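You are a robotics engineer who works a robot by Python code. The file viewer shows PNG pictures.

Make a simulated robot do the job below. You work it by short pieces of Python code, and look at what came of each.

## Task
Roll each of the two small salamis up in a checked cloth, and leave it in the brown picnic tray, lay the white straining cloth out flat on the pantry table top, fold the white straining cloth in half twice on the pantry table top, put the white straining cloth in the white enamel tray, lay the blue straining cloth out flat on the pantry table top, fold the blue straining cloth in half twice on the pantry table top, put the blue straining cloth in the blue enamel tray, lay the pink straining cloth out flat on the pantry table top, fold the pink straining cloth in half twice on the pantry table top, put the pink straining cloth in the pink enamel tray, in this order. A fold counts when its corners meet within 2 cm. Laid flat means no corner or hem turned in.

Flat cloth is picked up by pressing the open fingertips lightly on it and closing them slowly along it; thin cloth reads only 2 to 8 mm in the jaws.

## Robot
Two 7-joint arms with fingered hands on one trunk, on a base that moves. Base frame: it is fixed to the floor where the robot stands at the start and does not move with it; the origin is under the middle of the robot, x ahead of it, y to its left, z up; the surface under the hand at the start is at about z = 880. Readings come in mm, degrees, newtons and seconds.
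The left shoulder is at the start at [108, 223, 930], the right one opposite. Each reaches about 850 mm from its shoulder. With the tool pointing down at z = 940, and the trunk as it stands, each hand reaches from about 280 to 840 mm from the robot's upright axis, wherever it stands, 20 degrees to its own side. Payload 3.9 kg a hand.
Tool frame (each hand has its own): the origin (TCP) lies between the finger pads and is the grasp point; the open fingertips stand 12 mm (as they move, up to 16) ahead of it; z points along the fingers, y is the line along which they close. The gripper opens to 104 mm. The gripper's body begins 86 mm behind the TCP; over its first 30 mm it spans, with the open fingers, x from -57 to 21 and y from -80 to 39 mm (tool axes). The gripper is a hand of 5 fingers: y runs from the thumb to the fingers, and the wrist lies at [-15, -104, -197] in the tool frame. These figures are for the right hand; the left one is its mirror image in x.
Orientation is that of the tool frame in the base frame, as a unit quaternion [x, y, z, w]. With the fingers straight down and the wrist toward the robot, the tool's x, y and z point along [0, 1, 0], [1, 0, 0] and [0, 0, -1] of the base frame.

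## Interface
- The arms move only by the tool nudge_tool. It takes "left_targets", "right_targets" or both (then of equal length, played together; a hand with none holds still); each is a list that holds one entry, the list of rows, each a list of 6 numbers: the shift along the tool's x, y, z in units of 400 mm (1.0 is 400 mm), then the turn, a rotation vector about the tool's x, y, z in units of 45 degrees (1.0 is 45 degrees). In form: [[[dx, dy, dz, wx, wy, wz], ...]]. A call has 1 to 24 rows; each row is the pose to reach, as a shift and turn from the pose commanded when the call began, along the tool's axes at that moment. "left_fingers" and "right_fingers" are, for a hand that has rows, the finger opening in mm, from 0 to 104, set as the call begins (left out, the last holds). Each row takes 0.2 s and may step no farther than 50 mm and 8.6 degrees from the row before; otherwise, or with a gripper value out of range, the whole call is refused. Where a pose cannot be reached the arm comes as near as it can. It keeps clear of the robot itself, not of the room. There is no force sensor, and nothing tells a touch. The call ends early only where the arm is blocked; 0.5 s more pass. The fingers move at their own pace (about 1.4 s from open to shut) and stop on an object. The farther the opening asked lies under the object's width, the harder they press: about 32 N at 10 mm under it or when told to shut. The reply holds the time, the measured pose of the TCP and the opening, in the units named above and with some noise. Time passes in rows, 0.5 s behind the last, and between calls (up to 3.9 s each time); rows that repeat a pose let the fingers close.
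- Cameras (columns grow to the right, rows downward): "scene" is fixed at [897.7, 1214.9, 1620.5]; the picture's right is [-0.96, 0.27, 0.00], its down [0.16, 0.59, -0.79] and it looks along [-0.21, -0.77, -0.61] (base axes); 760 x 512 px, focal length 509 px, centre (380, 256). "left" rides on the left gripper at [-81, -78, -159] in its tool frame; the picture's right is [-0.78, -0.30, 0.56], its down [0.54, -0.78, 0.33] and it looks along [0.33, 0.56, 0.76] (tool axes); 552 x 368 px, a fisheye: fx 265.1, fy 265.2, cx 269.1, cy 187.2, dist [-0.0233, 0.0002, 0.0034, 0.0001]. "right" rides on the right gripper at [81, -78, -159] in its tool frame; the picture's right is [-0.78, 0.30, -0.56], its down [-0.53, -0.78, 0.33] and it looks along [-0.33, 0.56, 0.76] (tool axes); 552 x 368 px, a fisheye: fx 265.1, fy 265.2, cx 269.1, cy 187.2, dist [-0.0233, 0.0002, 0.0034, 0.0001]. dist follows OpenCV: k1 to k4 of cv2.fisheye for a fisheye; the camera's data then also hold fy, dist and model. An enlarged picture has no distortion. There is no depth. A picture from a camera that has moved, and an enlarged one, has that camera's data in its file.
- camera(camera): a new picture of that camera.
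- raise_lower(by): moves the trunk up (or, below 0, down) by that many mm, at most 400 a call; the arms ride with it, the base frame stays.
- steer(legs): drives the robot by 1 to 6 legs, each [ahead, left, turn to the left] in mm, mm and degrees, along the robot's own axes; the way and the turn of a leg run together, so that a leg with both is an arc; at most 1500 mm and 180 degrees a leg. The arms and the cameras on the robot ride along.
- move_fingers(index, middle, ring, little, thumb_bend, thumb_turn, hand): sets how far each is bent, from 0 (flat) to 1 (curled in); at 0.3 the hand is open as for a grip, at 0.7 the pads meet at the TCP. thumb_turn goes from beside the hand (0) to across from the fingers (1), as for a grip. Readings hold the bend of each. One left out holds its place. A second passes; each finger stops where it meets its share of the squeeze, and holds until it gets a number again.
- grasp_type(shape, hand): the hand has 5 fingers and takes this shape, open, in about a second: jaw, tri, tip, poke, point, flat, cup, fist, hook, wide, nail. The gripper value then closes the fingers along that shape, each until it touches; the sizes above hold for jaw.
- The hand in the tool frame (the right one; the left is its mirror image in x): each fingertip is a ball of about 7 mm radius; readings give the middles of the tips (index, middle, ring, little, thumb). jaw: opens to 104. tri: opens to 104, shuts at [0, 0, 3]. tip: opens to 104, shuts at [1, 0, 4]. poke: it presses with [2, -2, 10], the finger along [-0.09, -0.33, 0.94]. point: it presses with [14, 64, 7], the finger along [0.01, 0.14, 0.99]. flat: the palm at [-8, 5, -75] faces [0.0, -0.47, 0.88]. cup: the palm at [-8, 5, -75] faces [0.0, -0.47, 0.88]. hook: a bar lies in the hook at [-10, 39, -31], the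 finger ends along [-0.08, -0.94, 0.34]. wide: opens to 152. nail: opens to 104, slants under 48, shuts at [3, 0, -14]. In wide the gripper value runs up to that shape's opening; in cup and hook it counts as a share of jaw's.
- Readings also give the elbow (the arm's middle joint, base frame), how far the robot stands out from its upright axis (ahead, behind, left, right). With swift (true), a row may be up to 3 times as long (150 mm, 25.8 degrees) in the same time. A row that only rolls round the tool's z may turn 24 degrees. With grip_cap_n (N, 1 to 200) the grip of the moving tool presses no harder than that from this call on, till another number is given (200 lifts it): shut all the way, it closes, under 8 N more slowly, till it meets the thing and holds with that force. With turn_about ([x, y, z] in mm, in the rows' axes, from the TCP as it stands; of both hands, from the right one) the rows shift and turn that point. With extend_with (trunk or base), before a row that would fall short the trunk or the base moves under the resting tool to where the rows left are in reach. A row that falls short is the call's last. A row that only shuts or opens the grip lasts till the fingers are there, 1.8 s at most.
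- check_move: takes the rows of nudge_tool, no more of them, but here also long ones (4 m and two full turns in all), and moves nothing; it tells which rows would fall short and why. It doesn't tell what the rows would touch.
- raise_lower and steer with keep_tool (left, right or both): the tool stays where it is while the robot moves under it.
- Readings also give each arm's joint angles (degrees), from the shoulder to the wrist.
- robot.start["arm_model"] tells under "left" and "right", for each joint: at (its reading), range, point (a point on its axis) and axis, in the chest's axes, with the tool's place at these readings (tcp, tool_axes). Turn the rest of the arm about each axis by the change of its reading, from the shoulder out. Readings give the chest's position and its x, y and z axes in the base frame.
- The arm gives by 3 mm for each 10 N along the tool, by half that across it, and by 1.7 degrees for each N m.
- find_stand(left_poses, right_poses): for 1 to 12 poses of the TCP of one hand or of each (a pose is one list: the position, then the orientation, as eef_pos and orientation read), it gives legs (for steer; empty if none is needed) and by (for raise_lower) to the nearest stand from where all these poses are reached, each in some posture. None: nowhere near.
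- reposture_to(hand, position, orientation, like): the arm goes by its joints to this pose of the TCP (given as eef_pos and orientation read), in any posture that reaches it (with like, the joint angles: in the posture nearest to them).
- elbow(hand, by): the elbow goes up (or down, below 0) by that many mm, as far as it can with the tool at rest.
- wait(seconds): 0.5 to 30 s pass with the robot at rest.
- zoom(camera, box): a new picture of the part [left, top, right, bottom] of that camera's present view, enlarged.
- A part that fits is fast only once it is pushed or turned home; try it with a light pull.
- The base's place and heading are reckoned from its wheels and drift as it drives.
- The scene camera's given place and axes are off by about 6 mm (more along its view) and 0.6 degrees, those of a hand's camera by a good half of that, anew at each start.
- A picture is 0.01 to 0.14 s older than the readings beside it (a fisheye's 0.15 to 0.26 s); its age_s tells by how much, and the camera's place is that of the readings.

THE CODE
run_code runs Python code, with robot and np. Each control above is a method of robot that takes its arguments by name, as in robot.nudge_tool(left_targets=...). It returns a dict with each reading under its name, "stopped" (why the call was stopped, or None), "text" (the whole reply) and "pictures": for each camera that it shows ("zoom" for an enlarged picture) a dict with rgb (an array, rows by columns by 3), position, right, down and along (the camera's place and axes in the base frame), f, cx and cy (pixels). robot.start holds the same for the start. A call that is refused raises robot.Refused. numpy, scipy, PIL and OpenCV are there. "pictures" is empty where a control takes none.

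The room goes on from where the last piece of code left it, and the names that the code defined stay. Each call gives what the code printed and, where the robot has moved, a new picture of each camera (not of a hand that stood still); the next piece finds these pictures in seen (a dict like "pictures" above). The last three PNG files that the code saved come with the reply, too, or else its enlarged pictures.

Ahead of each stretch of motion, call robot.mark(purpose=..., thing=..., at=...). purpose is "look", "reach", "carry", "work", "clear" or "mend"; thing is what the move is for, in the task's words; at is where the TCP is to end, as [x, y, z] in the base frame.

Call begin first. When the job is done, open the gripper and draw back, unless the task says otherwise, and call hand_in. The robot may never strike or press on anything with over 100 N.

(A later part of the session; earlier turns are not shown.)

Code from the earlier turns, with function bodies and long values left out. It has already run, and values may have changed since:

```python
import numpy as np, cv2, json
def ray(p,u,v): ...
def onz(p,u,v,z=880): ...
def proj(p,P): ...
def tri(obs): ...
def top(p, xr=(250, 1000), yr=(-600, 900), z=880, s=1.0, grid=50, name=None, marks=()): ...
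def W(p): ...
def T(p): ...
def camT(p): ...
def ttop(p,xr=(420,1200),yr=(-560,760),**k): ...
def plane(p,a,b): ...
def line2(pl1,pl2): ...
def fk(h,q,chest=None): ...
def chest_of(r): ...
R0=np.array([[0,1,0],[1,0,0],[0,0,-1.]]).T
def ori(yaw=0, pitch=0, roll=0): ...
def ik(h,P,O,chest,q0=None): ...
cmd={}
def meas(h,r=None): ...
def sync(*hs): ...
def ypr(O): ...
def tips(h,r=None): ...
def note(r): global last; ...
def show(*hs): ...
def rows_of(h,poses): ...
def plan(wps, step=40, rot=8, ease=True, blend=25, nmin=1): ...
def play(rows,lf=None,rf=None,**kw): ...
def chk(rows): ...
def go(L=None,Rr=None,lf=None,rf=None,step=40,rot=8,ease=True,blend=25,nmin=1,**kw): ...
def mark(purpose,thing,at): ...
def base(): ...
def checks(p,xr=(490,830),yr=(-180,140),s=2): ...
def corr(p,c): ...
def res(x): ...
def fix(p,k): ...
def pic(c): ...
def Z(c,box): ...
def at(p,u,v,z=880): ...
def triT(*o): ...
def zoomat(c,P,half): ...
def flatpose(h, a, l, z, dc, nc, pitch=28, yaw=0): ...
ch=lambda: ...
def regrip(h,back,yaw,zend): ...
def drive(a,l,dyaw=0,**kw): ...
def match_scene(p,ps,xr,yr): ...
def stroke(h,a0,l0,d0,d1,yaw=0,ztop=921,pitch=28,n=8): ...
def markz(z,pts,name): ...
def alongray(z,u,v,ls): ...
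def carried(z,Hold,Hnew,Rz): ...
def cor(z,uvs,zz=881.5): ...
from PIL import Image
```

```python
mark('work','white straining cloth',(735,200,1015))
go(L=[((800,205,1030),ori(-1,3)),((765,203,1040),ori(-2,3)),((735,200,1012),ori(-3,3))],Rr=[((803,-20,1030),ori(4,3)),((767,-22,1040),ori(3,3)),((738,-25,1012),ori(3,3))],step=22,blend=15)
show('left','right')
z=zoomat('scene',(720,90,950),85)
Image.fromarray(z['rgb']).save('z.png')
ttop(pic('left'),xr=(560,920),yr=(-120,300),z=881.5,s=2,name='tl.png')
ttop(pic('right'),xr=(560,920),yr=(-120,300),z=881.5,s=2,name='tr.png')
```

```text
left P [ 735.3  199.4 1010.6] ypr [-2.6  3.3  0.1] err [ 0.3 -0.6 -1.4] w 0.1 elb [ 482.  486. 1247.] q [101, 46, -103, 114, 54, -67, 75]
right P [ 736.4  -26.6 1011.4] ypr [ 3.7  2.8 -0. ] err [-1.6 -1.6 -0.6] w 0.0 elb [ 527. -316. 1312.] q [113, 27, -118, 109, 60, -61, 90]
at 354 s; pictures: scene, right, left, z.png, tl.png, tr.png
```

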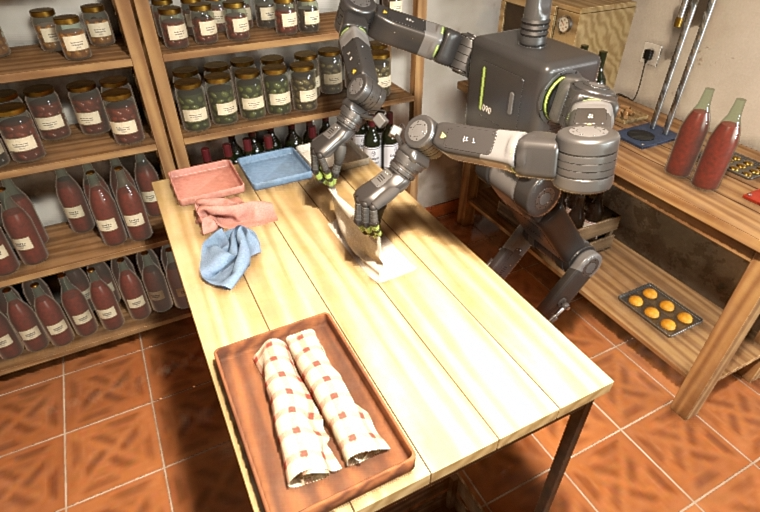

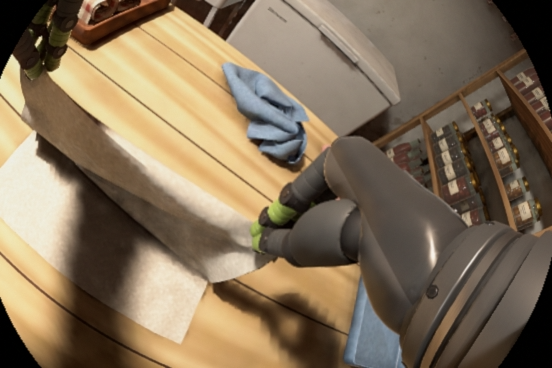

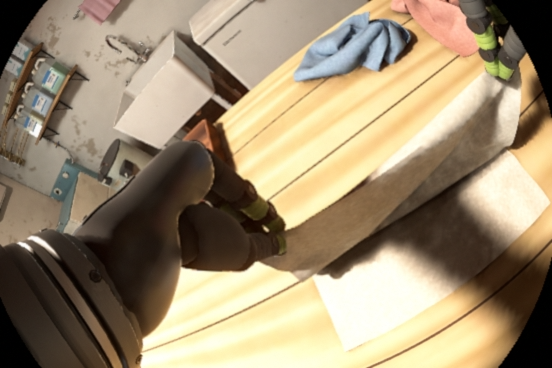

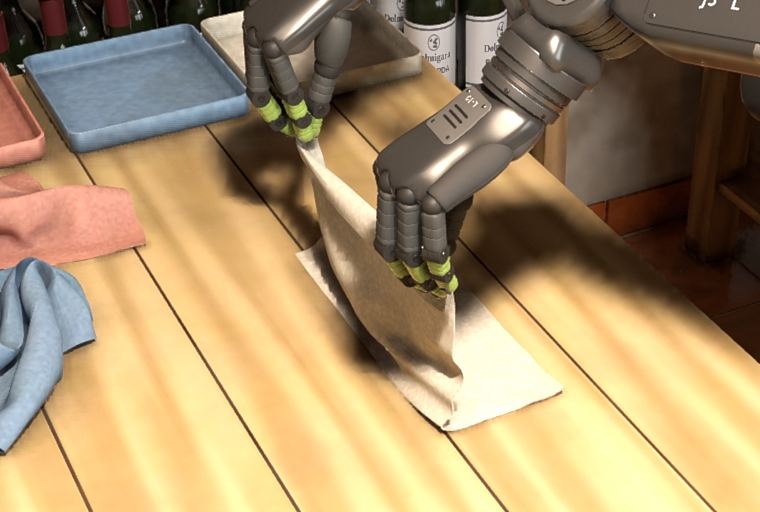

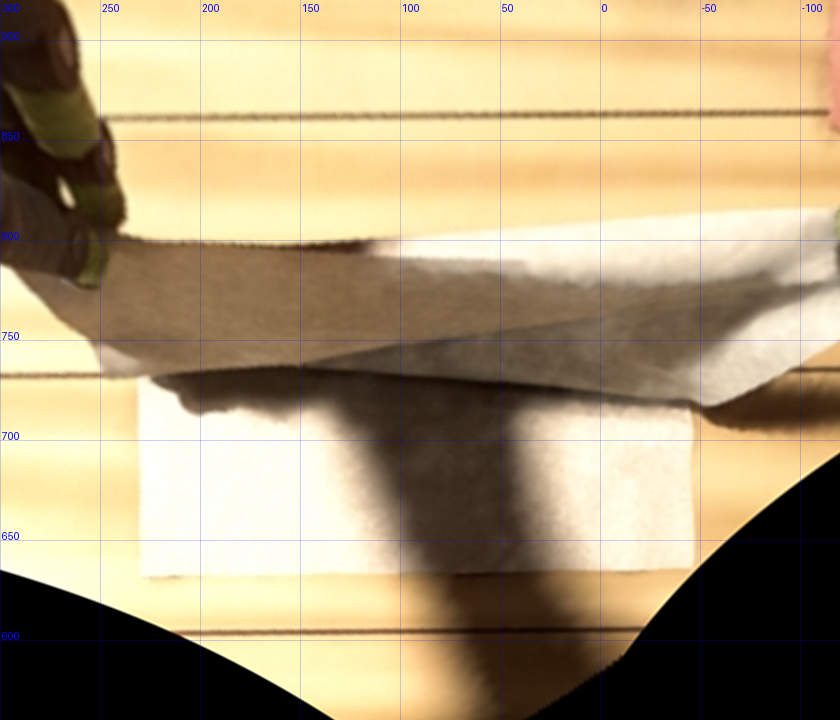

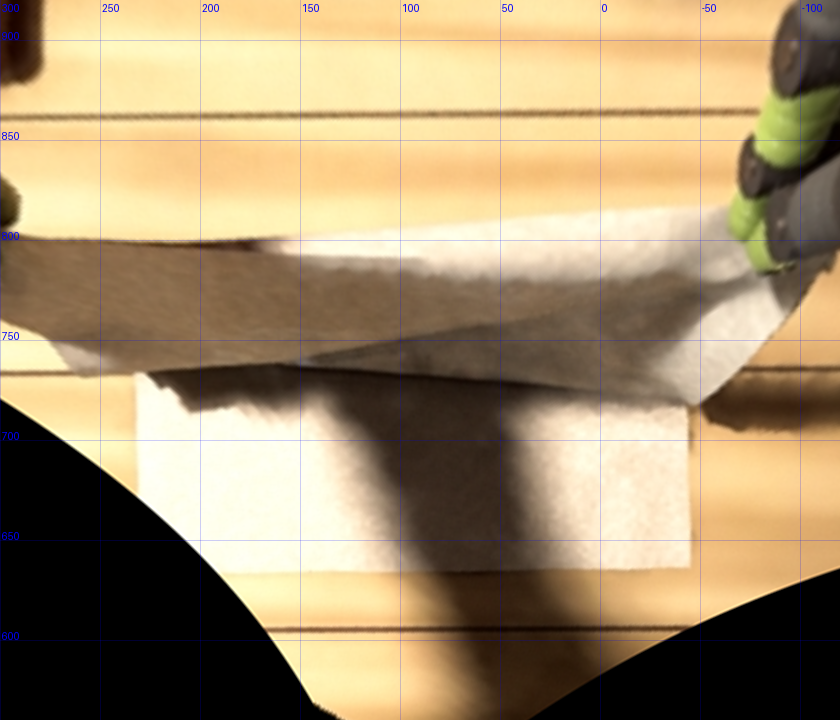

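```python
mark('work','white straining cloth',(720,207,945))
def both(pts,lL=207,lR=-22,yl=-3,yr=3):
    return dict(L=[((a,lL,z),ori(yl,p)) for a,z,p in pts],Rr=[((a+2,lR,z),ori(yr,p)) for a,z,p in pts])
w=both([(795,1015,3),(855,958,8),(800,955,22),(735,945,30)])
rows=plan({'left':w['L'],'right':w['Rr']},22,6,True,12)
w2=both([(650,912,35)])
print(len(rows['left'])); chk(rows)
for h,k in (('left','L'),('right','Rr')):
    print(ik(h,np.array(w2[k][0][0],float),w2[k][0][1],ch(),None) if False else '')
chk(plan({'left':w2['L'],'right':w2['Rr']},30,6))
```

```text
14
at 355 s; pictures: scene
```

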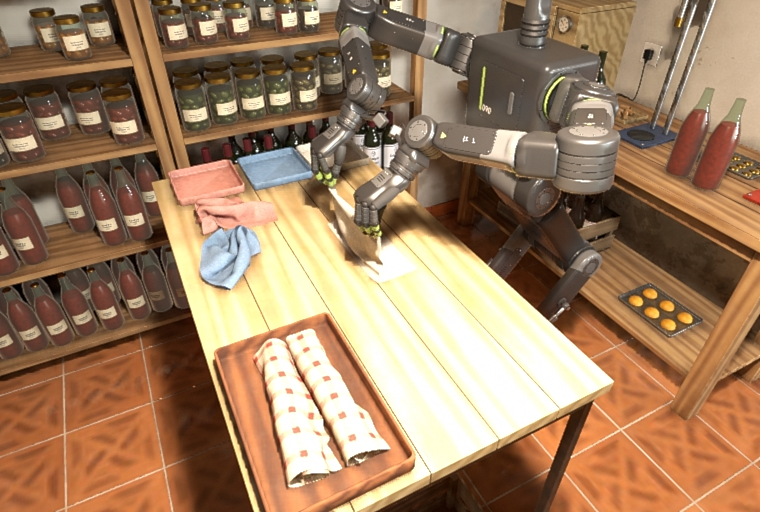

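```python
print(chk(rows)); print(chk(plan({'left':w2['L'],'right':w2['Rr']},30,6)))
```

```text
every row is in reach
left fingertips at the last pose, as now bent (base frame): [[689.0, 346.0, 944.0], [684.0, 362.0, 943.0], [676.0, 377.0, 944.0], [668.0, 392.0, 956.0], [675.0, 350.0, 938.0]]
right fingertips at the last pose, as now bent (base frame): [[726.0, 130.0, 943.0], [735.0, 114.0, 943.0], [732.0, 96.0, 945.0], [733.0, 81.0, 957.0], [723.0, 123.0, 939.0]]
every row is in reach
left fingertips at the last pose, as now bent (base frame): [[606.0, 329.0, 912.0], [601.0, 346.0, 910.0], [593.0, 361.0, 911.0], [584.0, 375.0, 922.0], [593.0, 333.0, 904.0]]
right fingertips at the last pose, as now bent (base frame): [[643.0, 112.0, 911.0], [652.0, 96.0, 911.0], [649.0, 78.0, 912.0], [649.0, 63.0, 924.0], [640.0, 105.0, 906.0]]
at 359 s; pictures: scene
```

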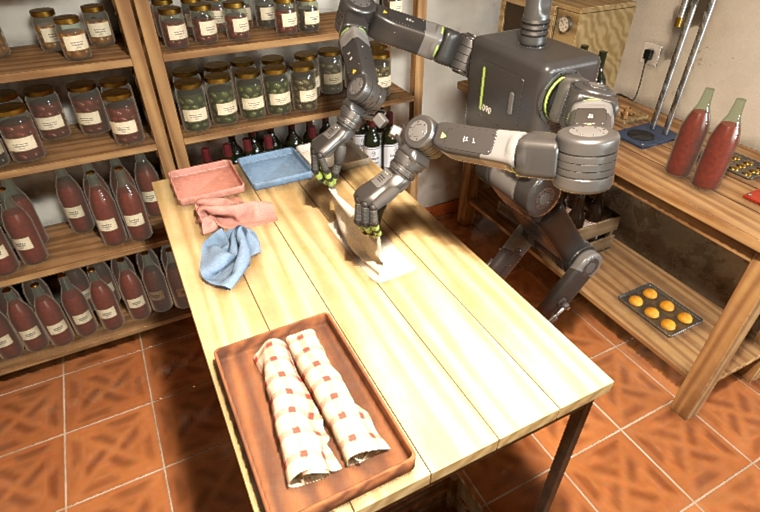

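```python
play(rows)
show('left','right')
z=zoomat('scene',(740,90,910),80)
z1=zoomat('scene',(740,225,910),45)
```

```text
left P [736.5 208.2 944.5] ypr [-2.8 30.2  0.3] err [ 1.5  1.2 -0.5] w 0.1 elb [ 460.  507. 1158.] q [78, 51, -106, 123, -3, -69, 100]
right P [735.7 -22.4 945.5] ypr [ 3.8 29.8 -0.2] err [-1.3 -0.4  0.5] w 0.0 elb [ 546. -312. 1220.] q [95, 26, -124, 118, 8, -79, 118]
at 368 s; pictures: scene, right, left, 650_zoom.png, 652_zoom.png
```

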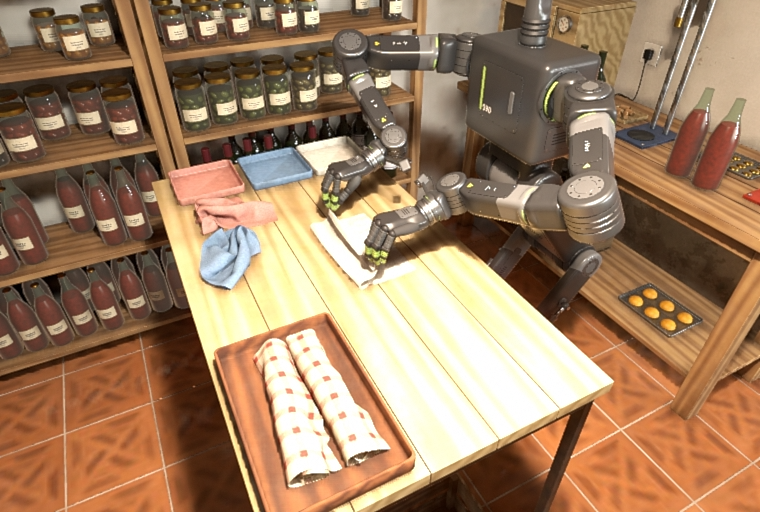

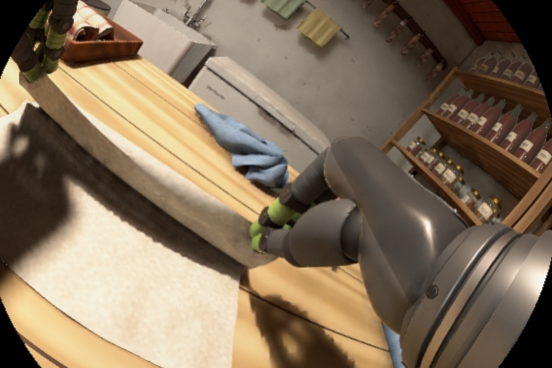

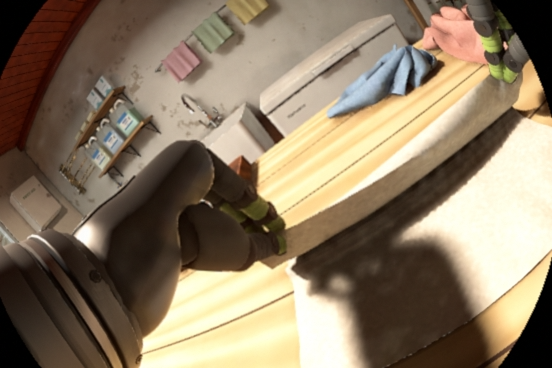

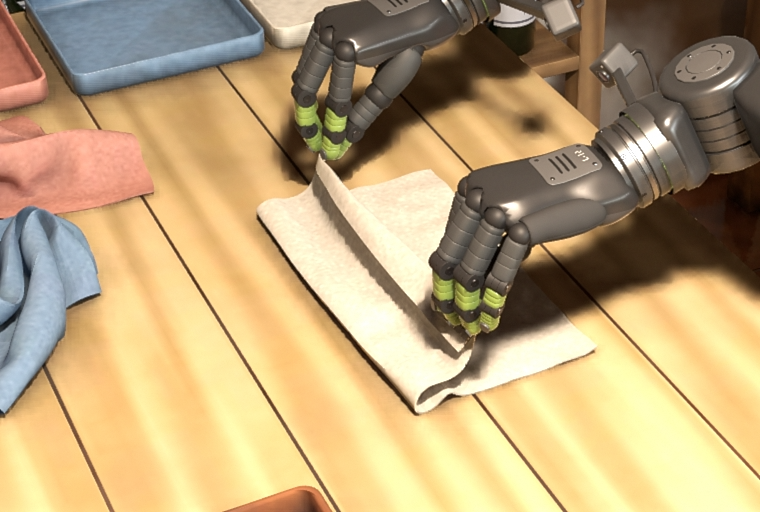

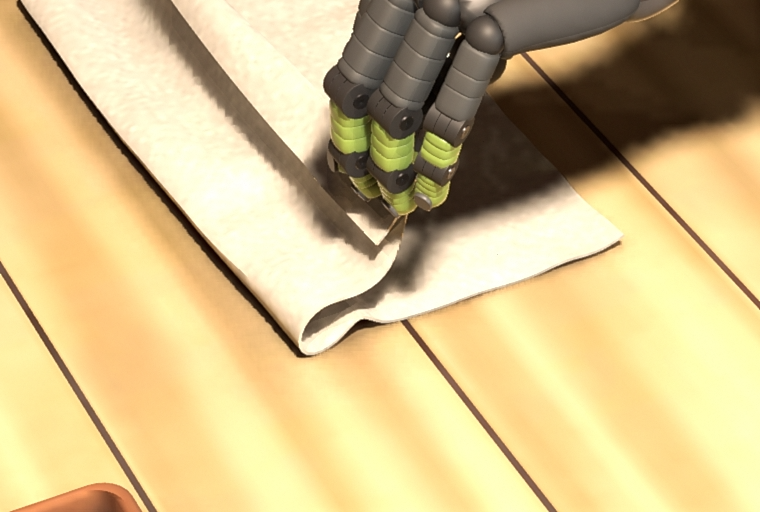

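```python
mark('work','white straining cloth',(664,206,908))
w=both([(690,930,34),(664,908,35)],lL=206,lR=-22)
go(**w,step=18,blend=8)
show('left','right')
z=zoomat('scene',(700,90,895),70)
z1=zoomat('scene',(690,225,895),40)
z2=zoomat('scene',(690,-40,895),40)
```

```text
left P [664.5 206.3 909.1] ypr [-3.  35.   0.2] err [0.5 0.3 1.1] w 0.1 elb [ 439.  511. 1119.] q [68, 52, -111, 131, -23, -80, 106]
right P [664.6 -24.6 908.1] ypr [ 3.7 34.7 -0.3] err [-1.4 -2.6  0.1] w 0.0 elb [ 541. -310. 1148.] q [81, 26, -125, 125, -10, -96, 118]
at 370 s; pictures: scene, right, left, 656_zoom.png, 658_zoom.png, 660_zoom.png
```

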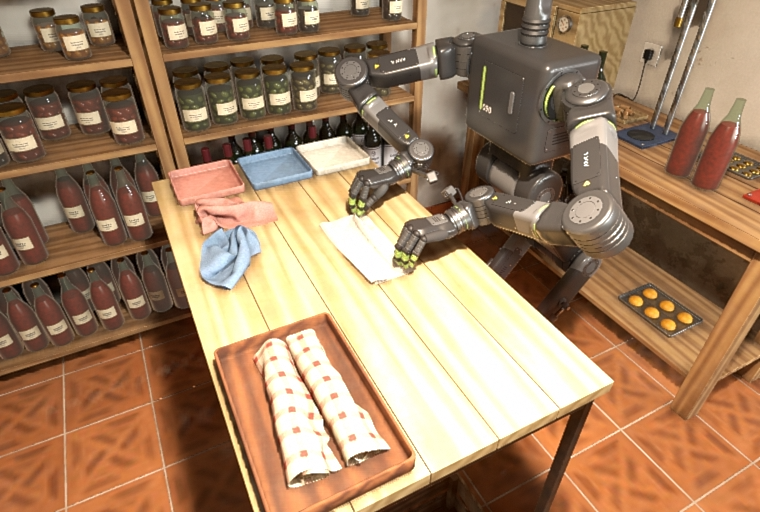

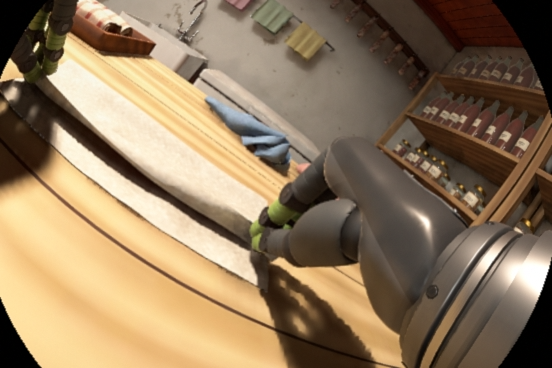

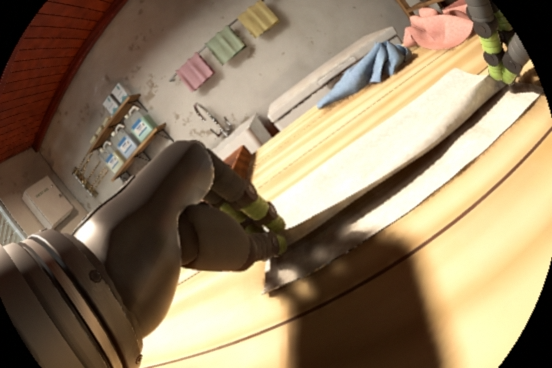

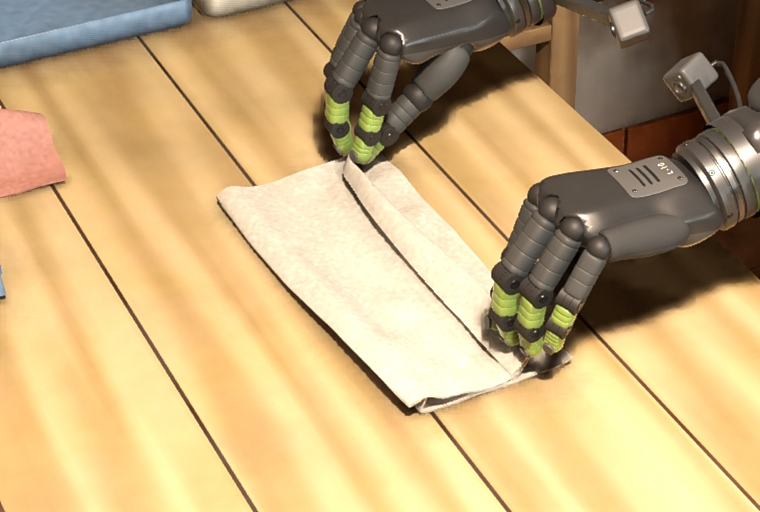

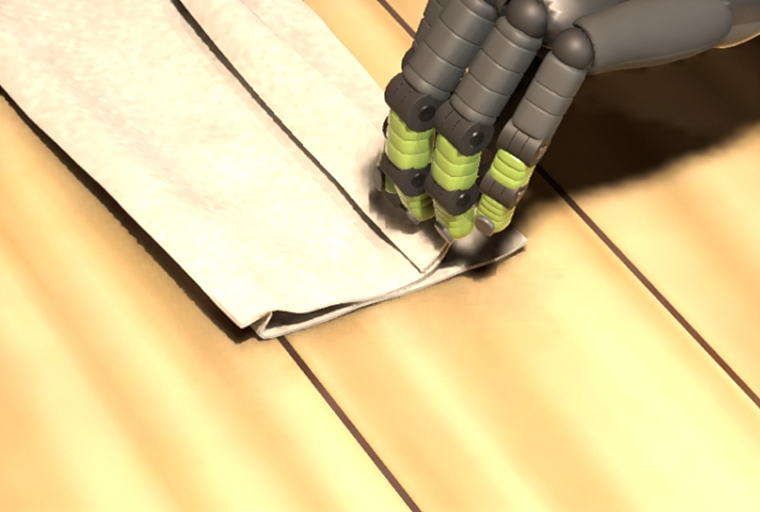

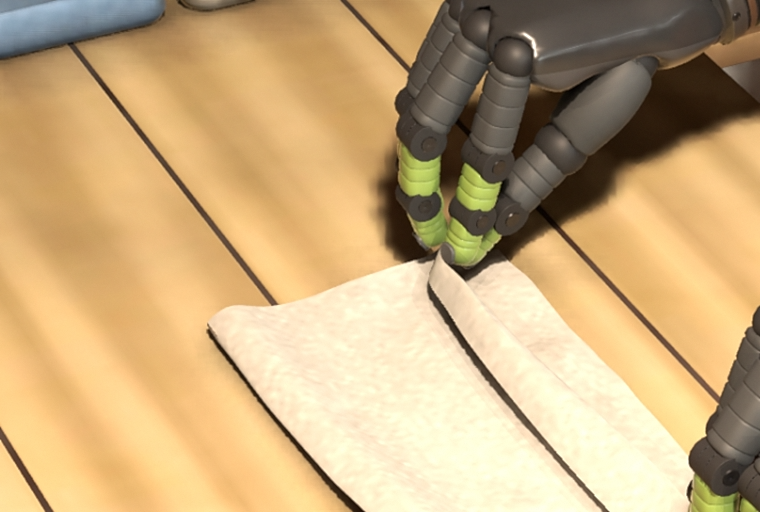

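```python
mark('clear','white straining cloth',(640,206,960))
go(**both([(663,909,35)],lL=206,lR=-22),lf=24,rf=24,nmin=2)
go(**both([(648,918,33),(635,965,20)],lL=206,lR=-22),step=18,blend=8,lf=36,rf=36)
show('left','right')
z=zoomat('scene',(700,90,885),70)
Image.fromarray(z['rgb']).save('z.png')
ttop(pic('left'),xr=(560,920),yr=(-120,300),z=883,s=2,name='tl.png')
ttop(pic('right'),xr=(560,920),yr=(-120,300),z=883,s=2,name='tr.png')
```

```text
left P [635.3 206.4 964.2] ypr [-2.9 20.2  0.4] err [ 0.3  0.4 -0.8] w 37.1 elb [ 443.  524. 1169.] q [80, 56, -104, 142, 10, -81, 95]
right P [635.4 -24.2 965.2] ypr [ 3.4 20.  -0.1] err [-1.6 -2.2  0.2] w 33.5 elb [ 538. -333. 1200.] q [90, 31, -112, 135, 19, -92, 110]
at 374 s; pictures: scene, right, left, z.png, tl.png, tr.png
```

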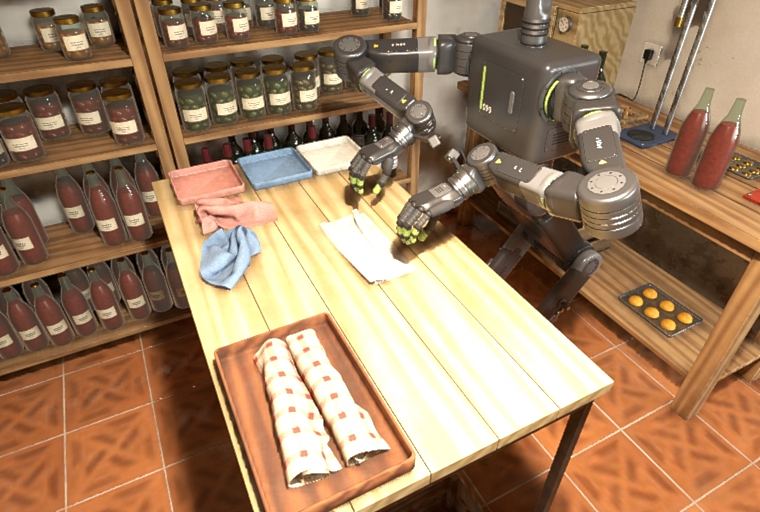

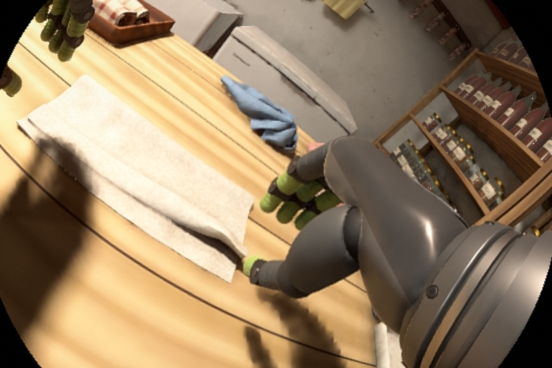

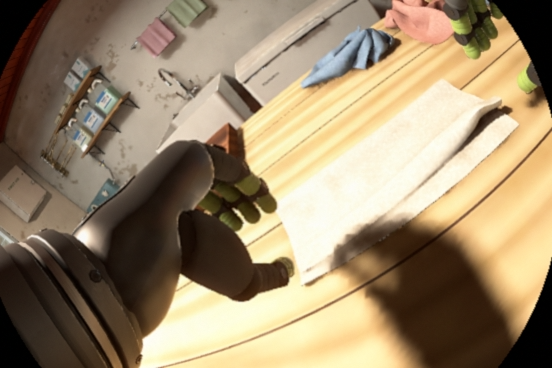

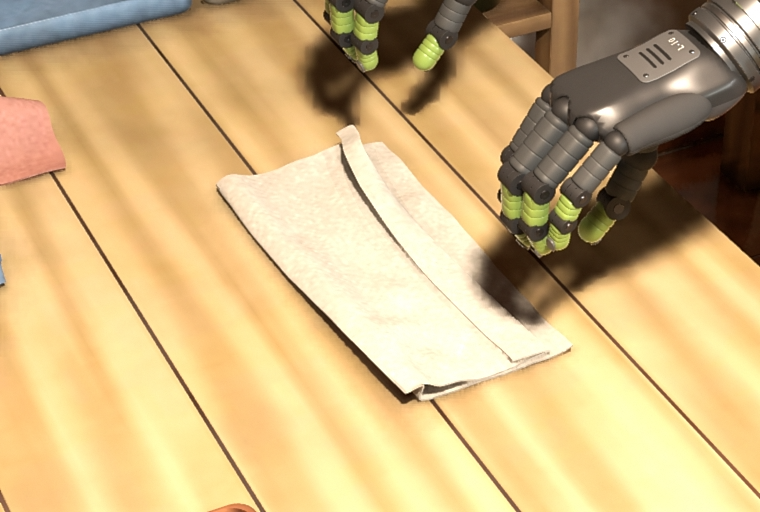

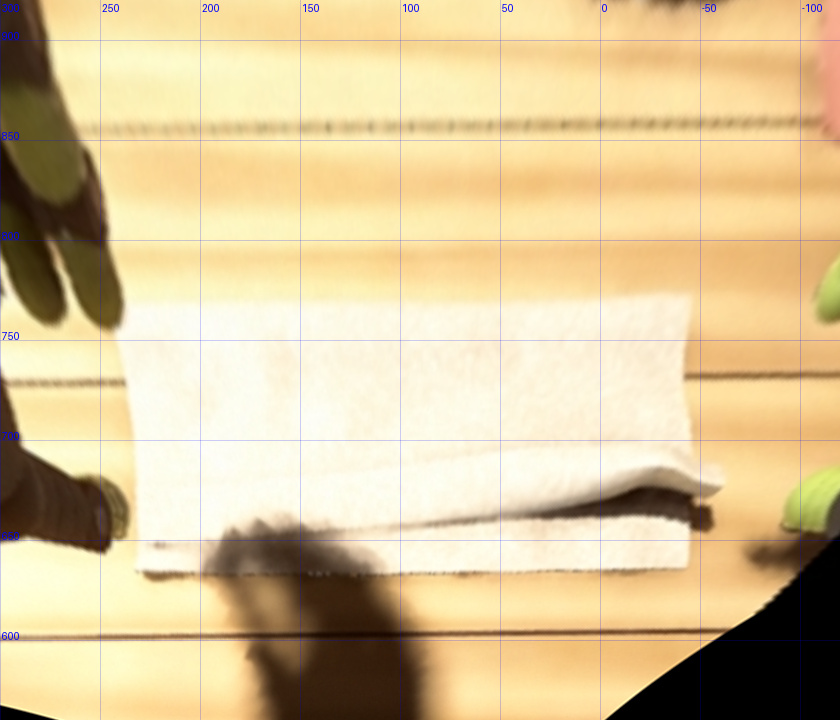

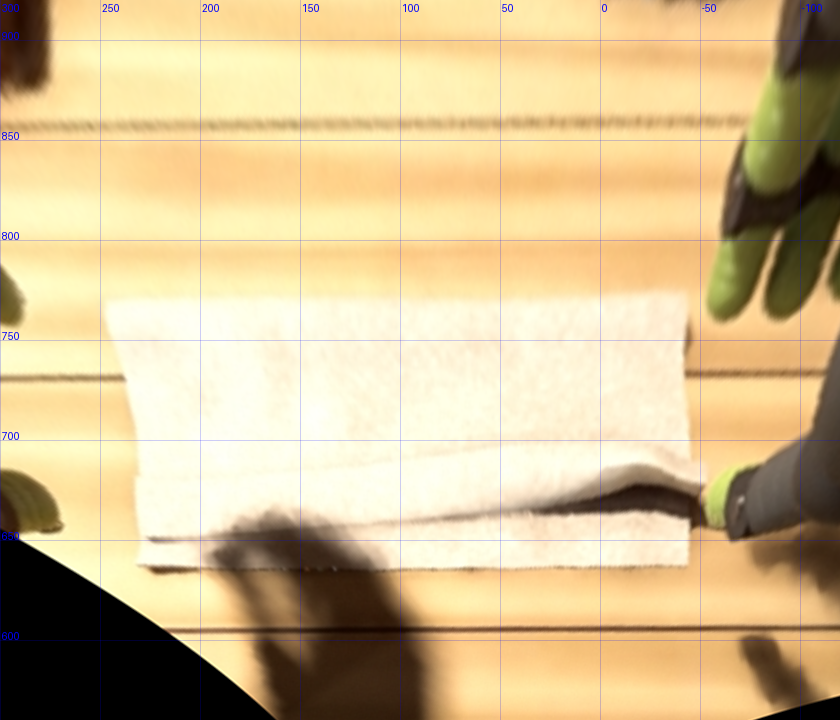

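```python
za=zoomat('scene',(675,215,885),28)
zb=zoomat('scene',(680,-20,890),28)
zc=zoomat('left',(675,-20,890),45)
```

```text
at 374 s; pictures: 670_zoom.png, 672_zoom.png, 674_zoom.png
```

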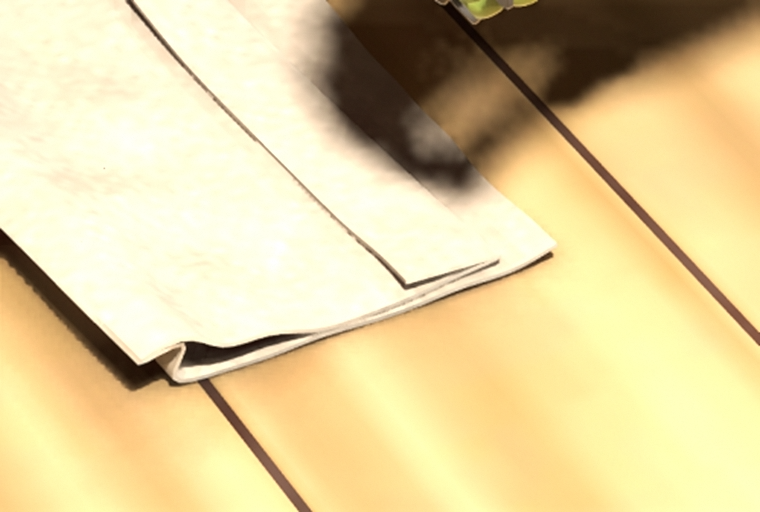

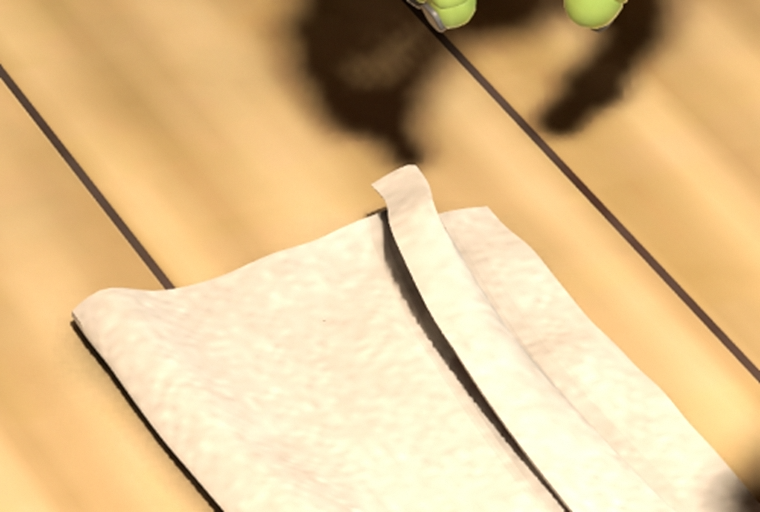

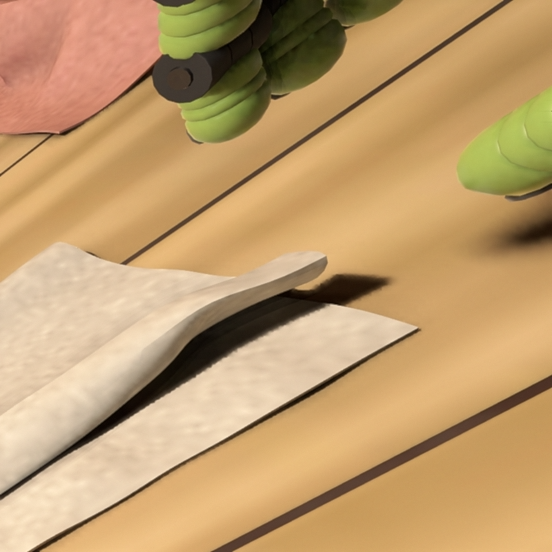

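```python
zd=zoomat('right',(675,-20,890),55)
ze=zoomat('right',(665,215,885),40)
zf=zoomat('left',(665,215,885),55)
```

```text
at 374 s; pictures: 676_zoom.png, 678_zoom.png, 680_zoom.png
```

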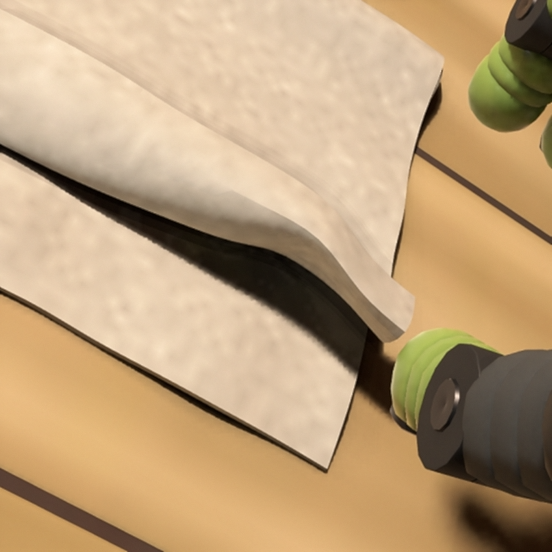

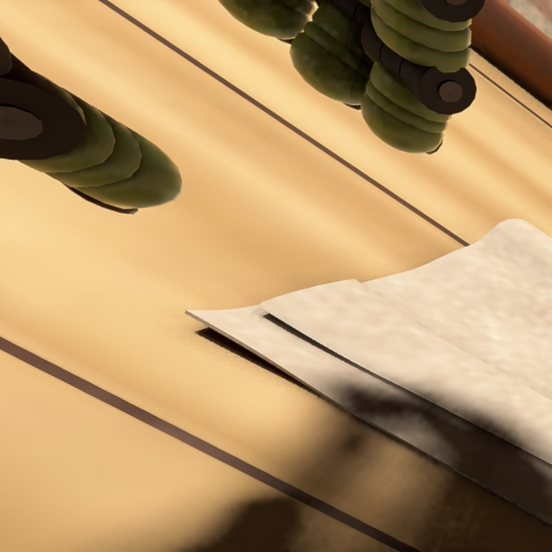

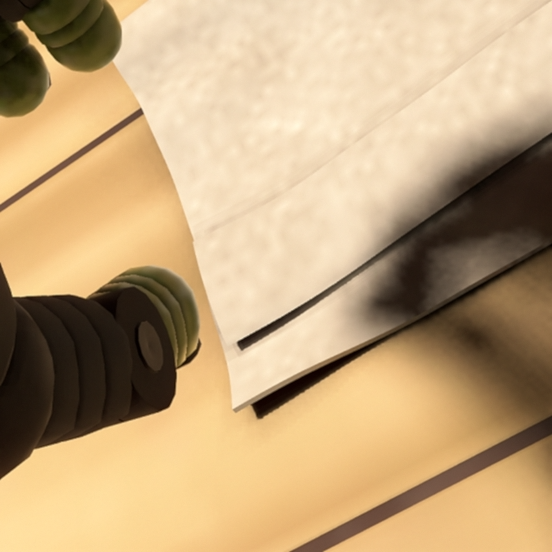

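```python
print(triT((zb,372,185),(zd,414,294)))
print(triT((zb,413,166),(zd,395,341),(zc,324,256)))
print('left corner',triT((za,403,283),(ze,357,279),(zf,193,238)))
print('left crease',triT((za,498,259),(ze,260,303),(zf,228,347)))
print('bottom NL',triT((za,555,245),(ze,187,312),(zf,233,409)),'bottom NR',triT((zb,488,207),(zd,327,470),(zc,419,327)))
import cv2
def enh(z,name,k=6):
    g=cv2.cvtColor(z['rgb'],cv2.COLOR_RGB2GRAY).astype(np.float32); b=cv2.GaussianBlur(g,(0,0),12); s=cv2.GaussianBlur(g,(0,0),1.2)
    Image.fromarray(np.clip(128+k*(s-b),0,255).astype(np.uint8)).save(name)
enh(zd,'e1.png'); enh(zc,'e2.png')
zg=zoomat('right',(680,60,885),75); enh(zg,'e3.png')
```

```text
(array([672.4, -44. , 899.5]), [1.5, 1.5])
(array([659. , -42.9, 901.7]), [0.3, 0.7, 0.9])
left corner (array([676.8, 228.4, 886.9]), [1.0, 2.1, 1.2])
left crease (array([649.1, 228.4, 884.2]), [0.4, 2.4, 2.0])
bottom NL (array([634.1, 230.4, 884.7]), [0.6, 2.0, 1.4]) bottom NR (array([636. , -44. , 881.7]), [1.7, 1.5, 0.3])
at 374 s; pictures: e1.png, e2.png, e3.png
```

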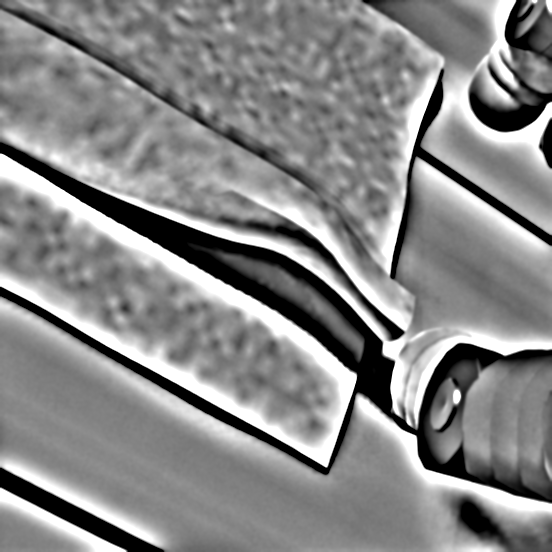

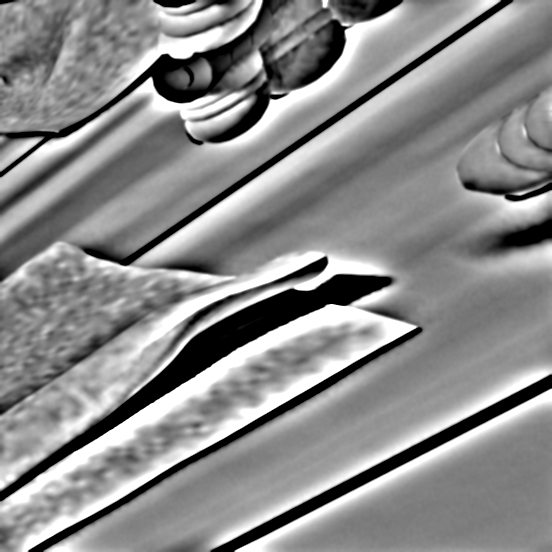

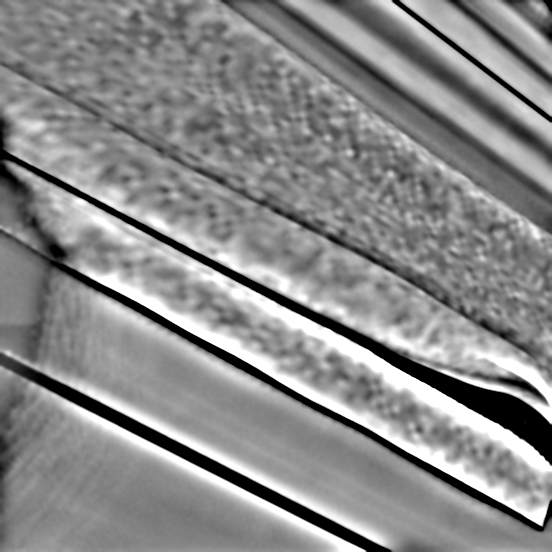

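```python
def curve3(pa,A,pb,B):
    B=np.array(B,float); t=np.linspace(0,len(B)-1,40*len(B)); Bd=np.stack([np.interp(t,np.arange(len(B)),B[:,i]) for i in (0,1)],-1)
    out=[]
    for u,v in A:
        best=min(((max(e),X) for X,e in (triT((pa,u,v),(pb,*b)) for b in Bd[::2])),key=lambda x:x[0])
        out.append(np.r_[best[1],best[0]])
    return np.array(out)
print(curve3(zb,[(383,200),(389,230),(404,268),(435,325),(470,385),(515,445),(565,510)],zd,[(414,294),(375,255),(330,205),(280,170),(200,122),(100,62),(0,8)]))
print(curve3(za,[(130,3),(200,80),(280,160),(350,230)],zg,[(480,325),(380,265),(280,213),(160,150),(0,66),(-80,25)]))
```

```text
[[ 6.755e+02 -2.680e+01  9.037e+02  0.000e+00]
 [ 6.799e+02 -1.310e+01  9.028e+02  0.000e+00]
 [ 6.826e+02  3.000e+00  9.001e+02  1.000e-01]
 [ 6.847e+02  2.760e+01  8.965e+02  1.000e-01]
 [ 6.863e+02  5.350e+01  8.928e+02  0.000e+00]
 [ 6.850e+02  6.530e+01  8.852e+02  7.400e+00]
 [ 6.833e+02  7.290e+01  8.755e+02  1.820e+01]]
[[6.856e+02 9.370e+01 8.885e+02 1.000e-01]
 [6.831e+02 1.308e+02 8.866e+02 2.000e-01]
 [6.794e+02 1.691e+02 8.853e+02 0.000e+00]
 [6.767e+02 1.931e+02 8.802e+02 4.700e+00]]
at 374 s; pictures: none, as the robot has not moved
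```

```python
def tipoff(h,i):
    P,O=meas(h); 
    return tips(h)[i]-P
def Tm(O): return O   # orientations are already in the table frame
def attip(Q,O,off): return (np.array(Q,float)-O@np.array(off,float),O)
Of=ori(0,-15); offi=(6,37.5,4.5)
print(attip((706,22,892.5),Of,offi)[0], R0)
mark('mend','white straining cloth',attip((707,22,893),Of,offi)[0])
go(L=[((630,260,985),ori(-15,15)),((620,330,990),ori(-35,10))],Rr=[attip((708,22,935),Of,offi),attip((708.5,23,895),Of,offi)],rf=60,step=28,blend=12)
show('left','right'); print(tips('right').round(1))
z=zoomat('scene',(680,20,890),40)
z1=zoomat('right',(690,20,890),70)
z2=zoomat('left',(690,20,890),40)
```

```text
[670.94246722  16.         906.55238041] [[ 0.  1.  0.]
 [ 1.  0.  0.]
 [ 0.  0. -1.]]
left P [622.4 331.7 990. ] ypr [-35.   10.2   0.5] err [2.4 1.7 0. ] w 37.1 elb [ 269.  591. 1205.] q [96, 89, -104, 128, 79, -36, 6]
right P [672.5  14.  908. ] ypr [  0.5 -15.4  -0.2] err [-0.9 -3.  -1.1] w 59.3 elb [ 556. -289. 1193.] q [89, 22, -103, 102, 63, -75, 85]
[[705.   20.2 895.1]
 [706.5   3.2 895. ]
 [708.2 -12.7 896.9]
 [714.3 -27.8 909.1]
 [634.5  14.2 915.5]]
at 376 s; pictures: scene, right, left, 685_zoom.png, 687_zoom.png, 689_zoom.png
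```

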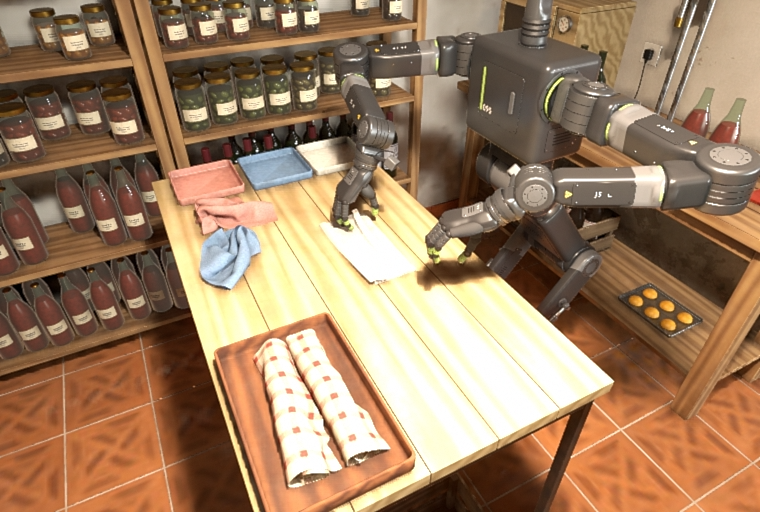

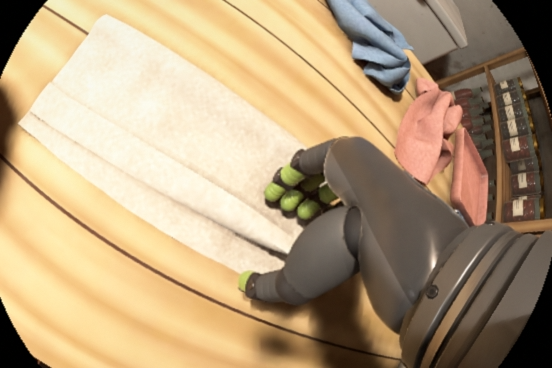

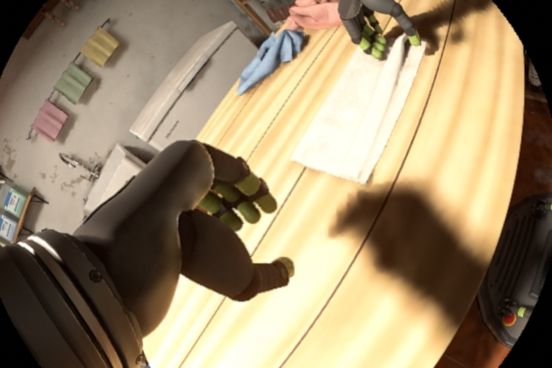

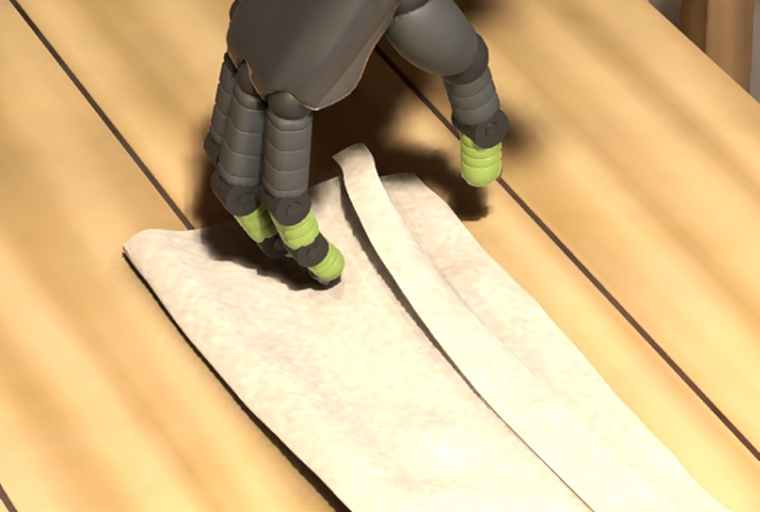

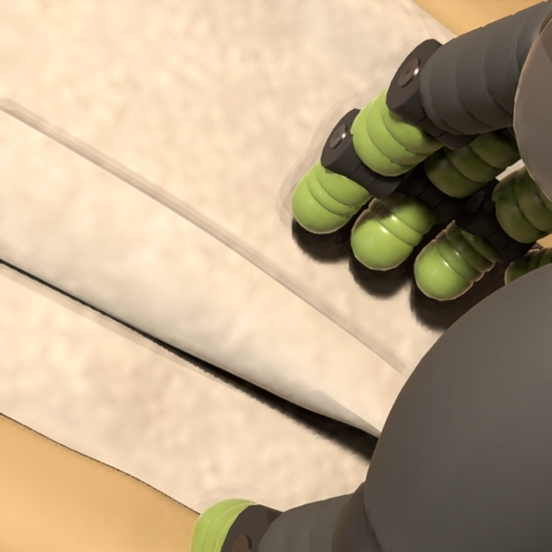

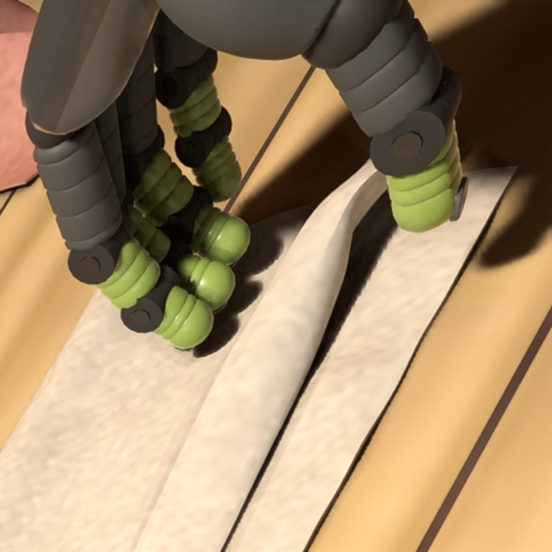

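```python
pts=[(702,22,893),(683,22,893),(670,28,897),(654,42,899),(641,66,897)]
mark('mend','white straining cloth',attip(pts[-1],Of,offi)[0])
go(Rr=[attip(q,Of,offi) for q in pts],step=8,blend=4)
show('right'); print(tips('right').round(1))
z=zoomat('scene',(680,90,890),60)
z2=zoomat('left',(680,60,890),60)
```

```text
right P [603.3  57.1 911. ] ypr [  0.5 -15.4  -0.2] err [-2.7 -2.9 -0.1] w 59.3 elb [ 565. -255. 1192.] q [88, 16, -102, 111, 61, -82, 99]
[[635.8  63.3 898.1]
 [637.3  46.2 898. ]
 [639.   30.3 899.9]
 [645.1  15.2 912.1]
 [565.3  57.3 918.5]]
at 379 s; pictures: scene, right, 693_zoom.png, 695_zoom.png
```

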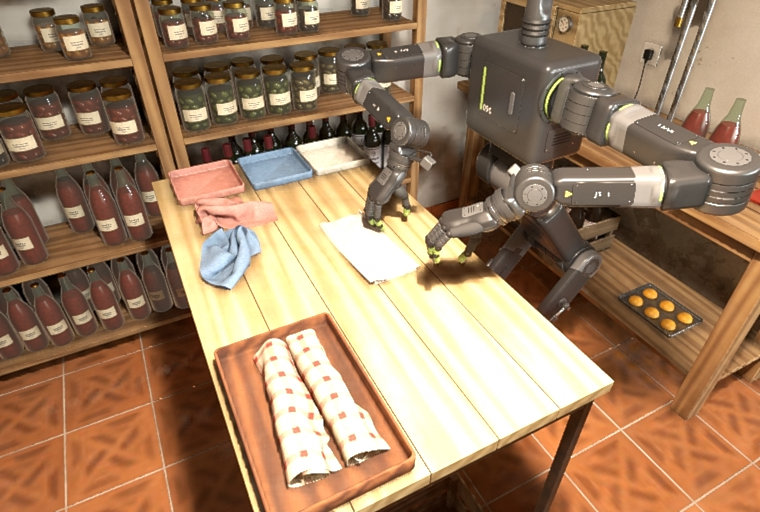

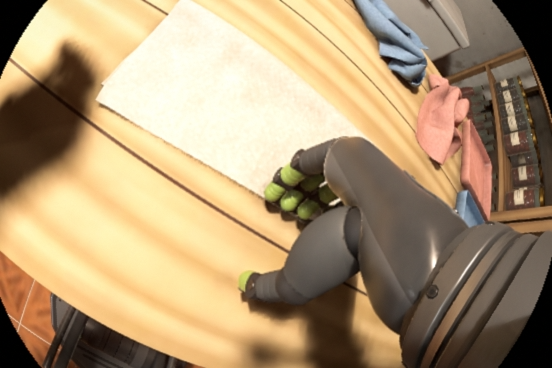

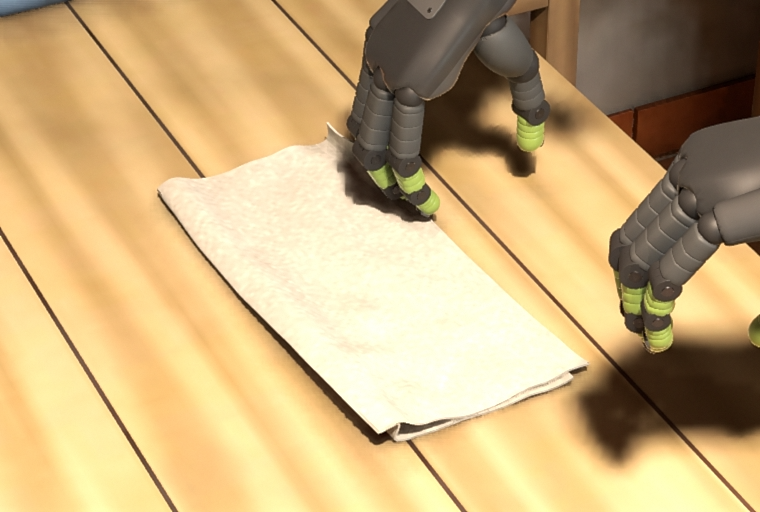

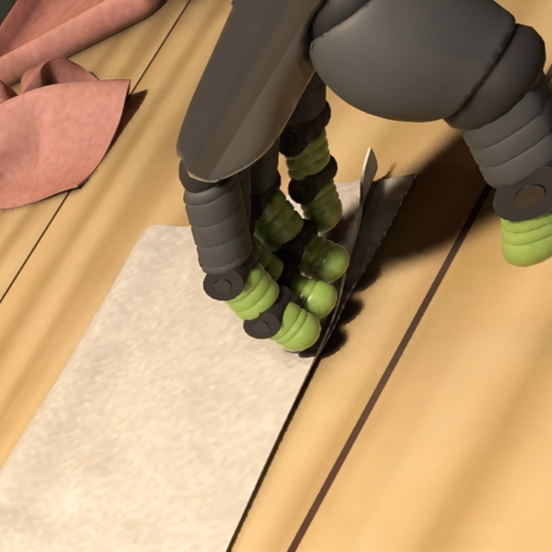

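```python
print('top NR',triT((z,328,122),(z2,370,147)))
zl=zoomat('left',(630,228,885),25); zs=zoomat('scene',(640,225,885),20); zq=zoomat('scene',(650,-35,890),20)
```

```text
top NR (array([651.7, -40.8, 898.2]), [1.1, 1.1])
at 379 s; pictures: 698_zoom.png, 700_zoom.png, 702_zoom.png
```

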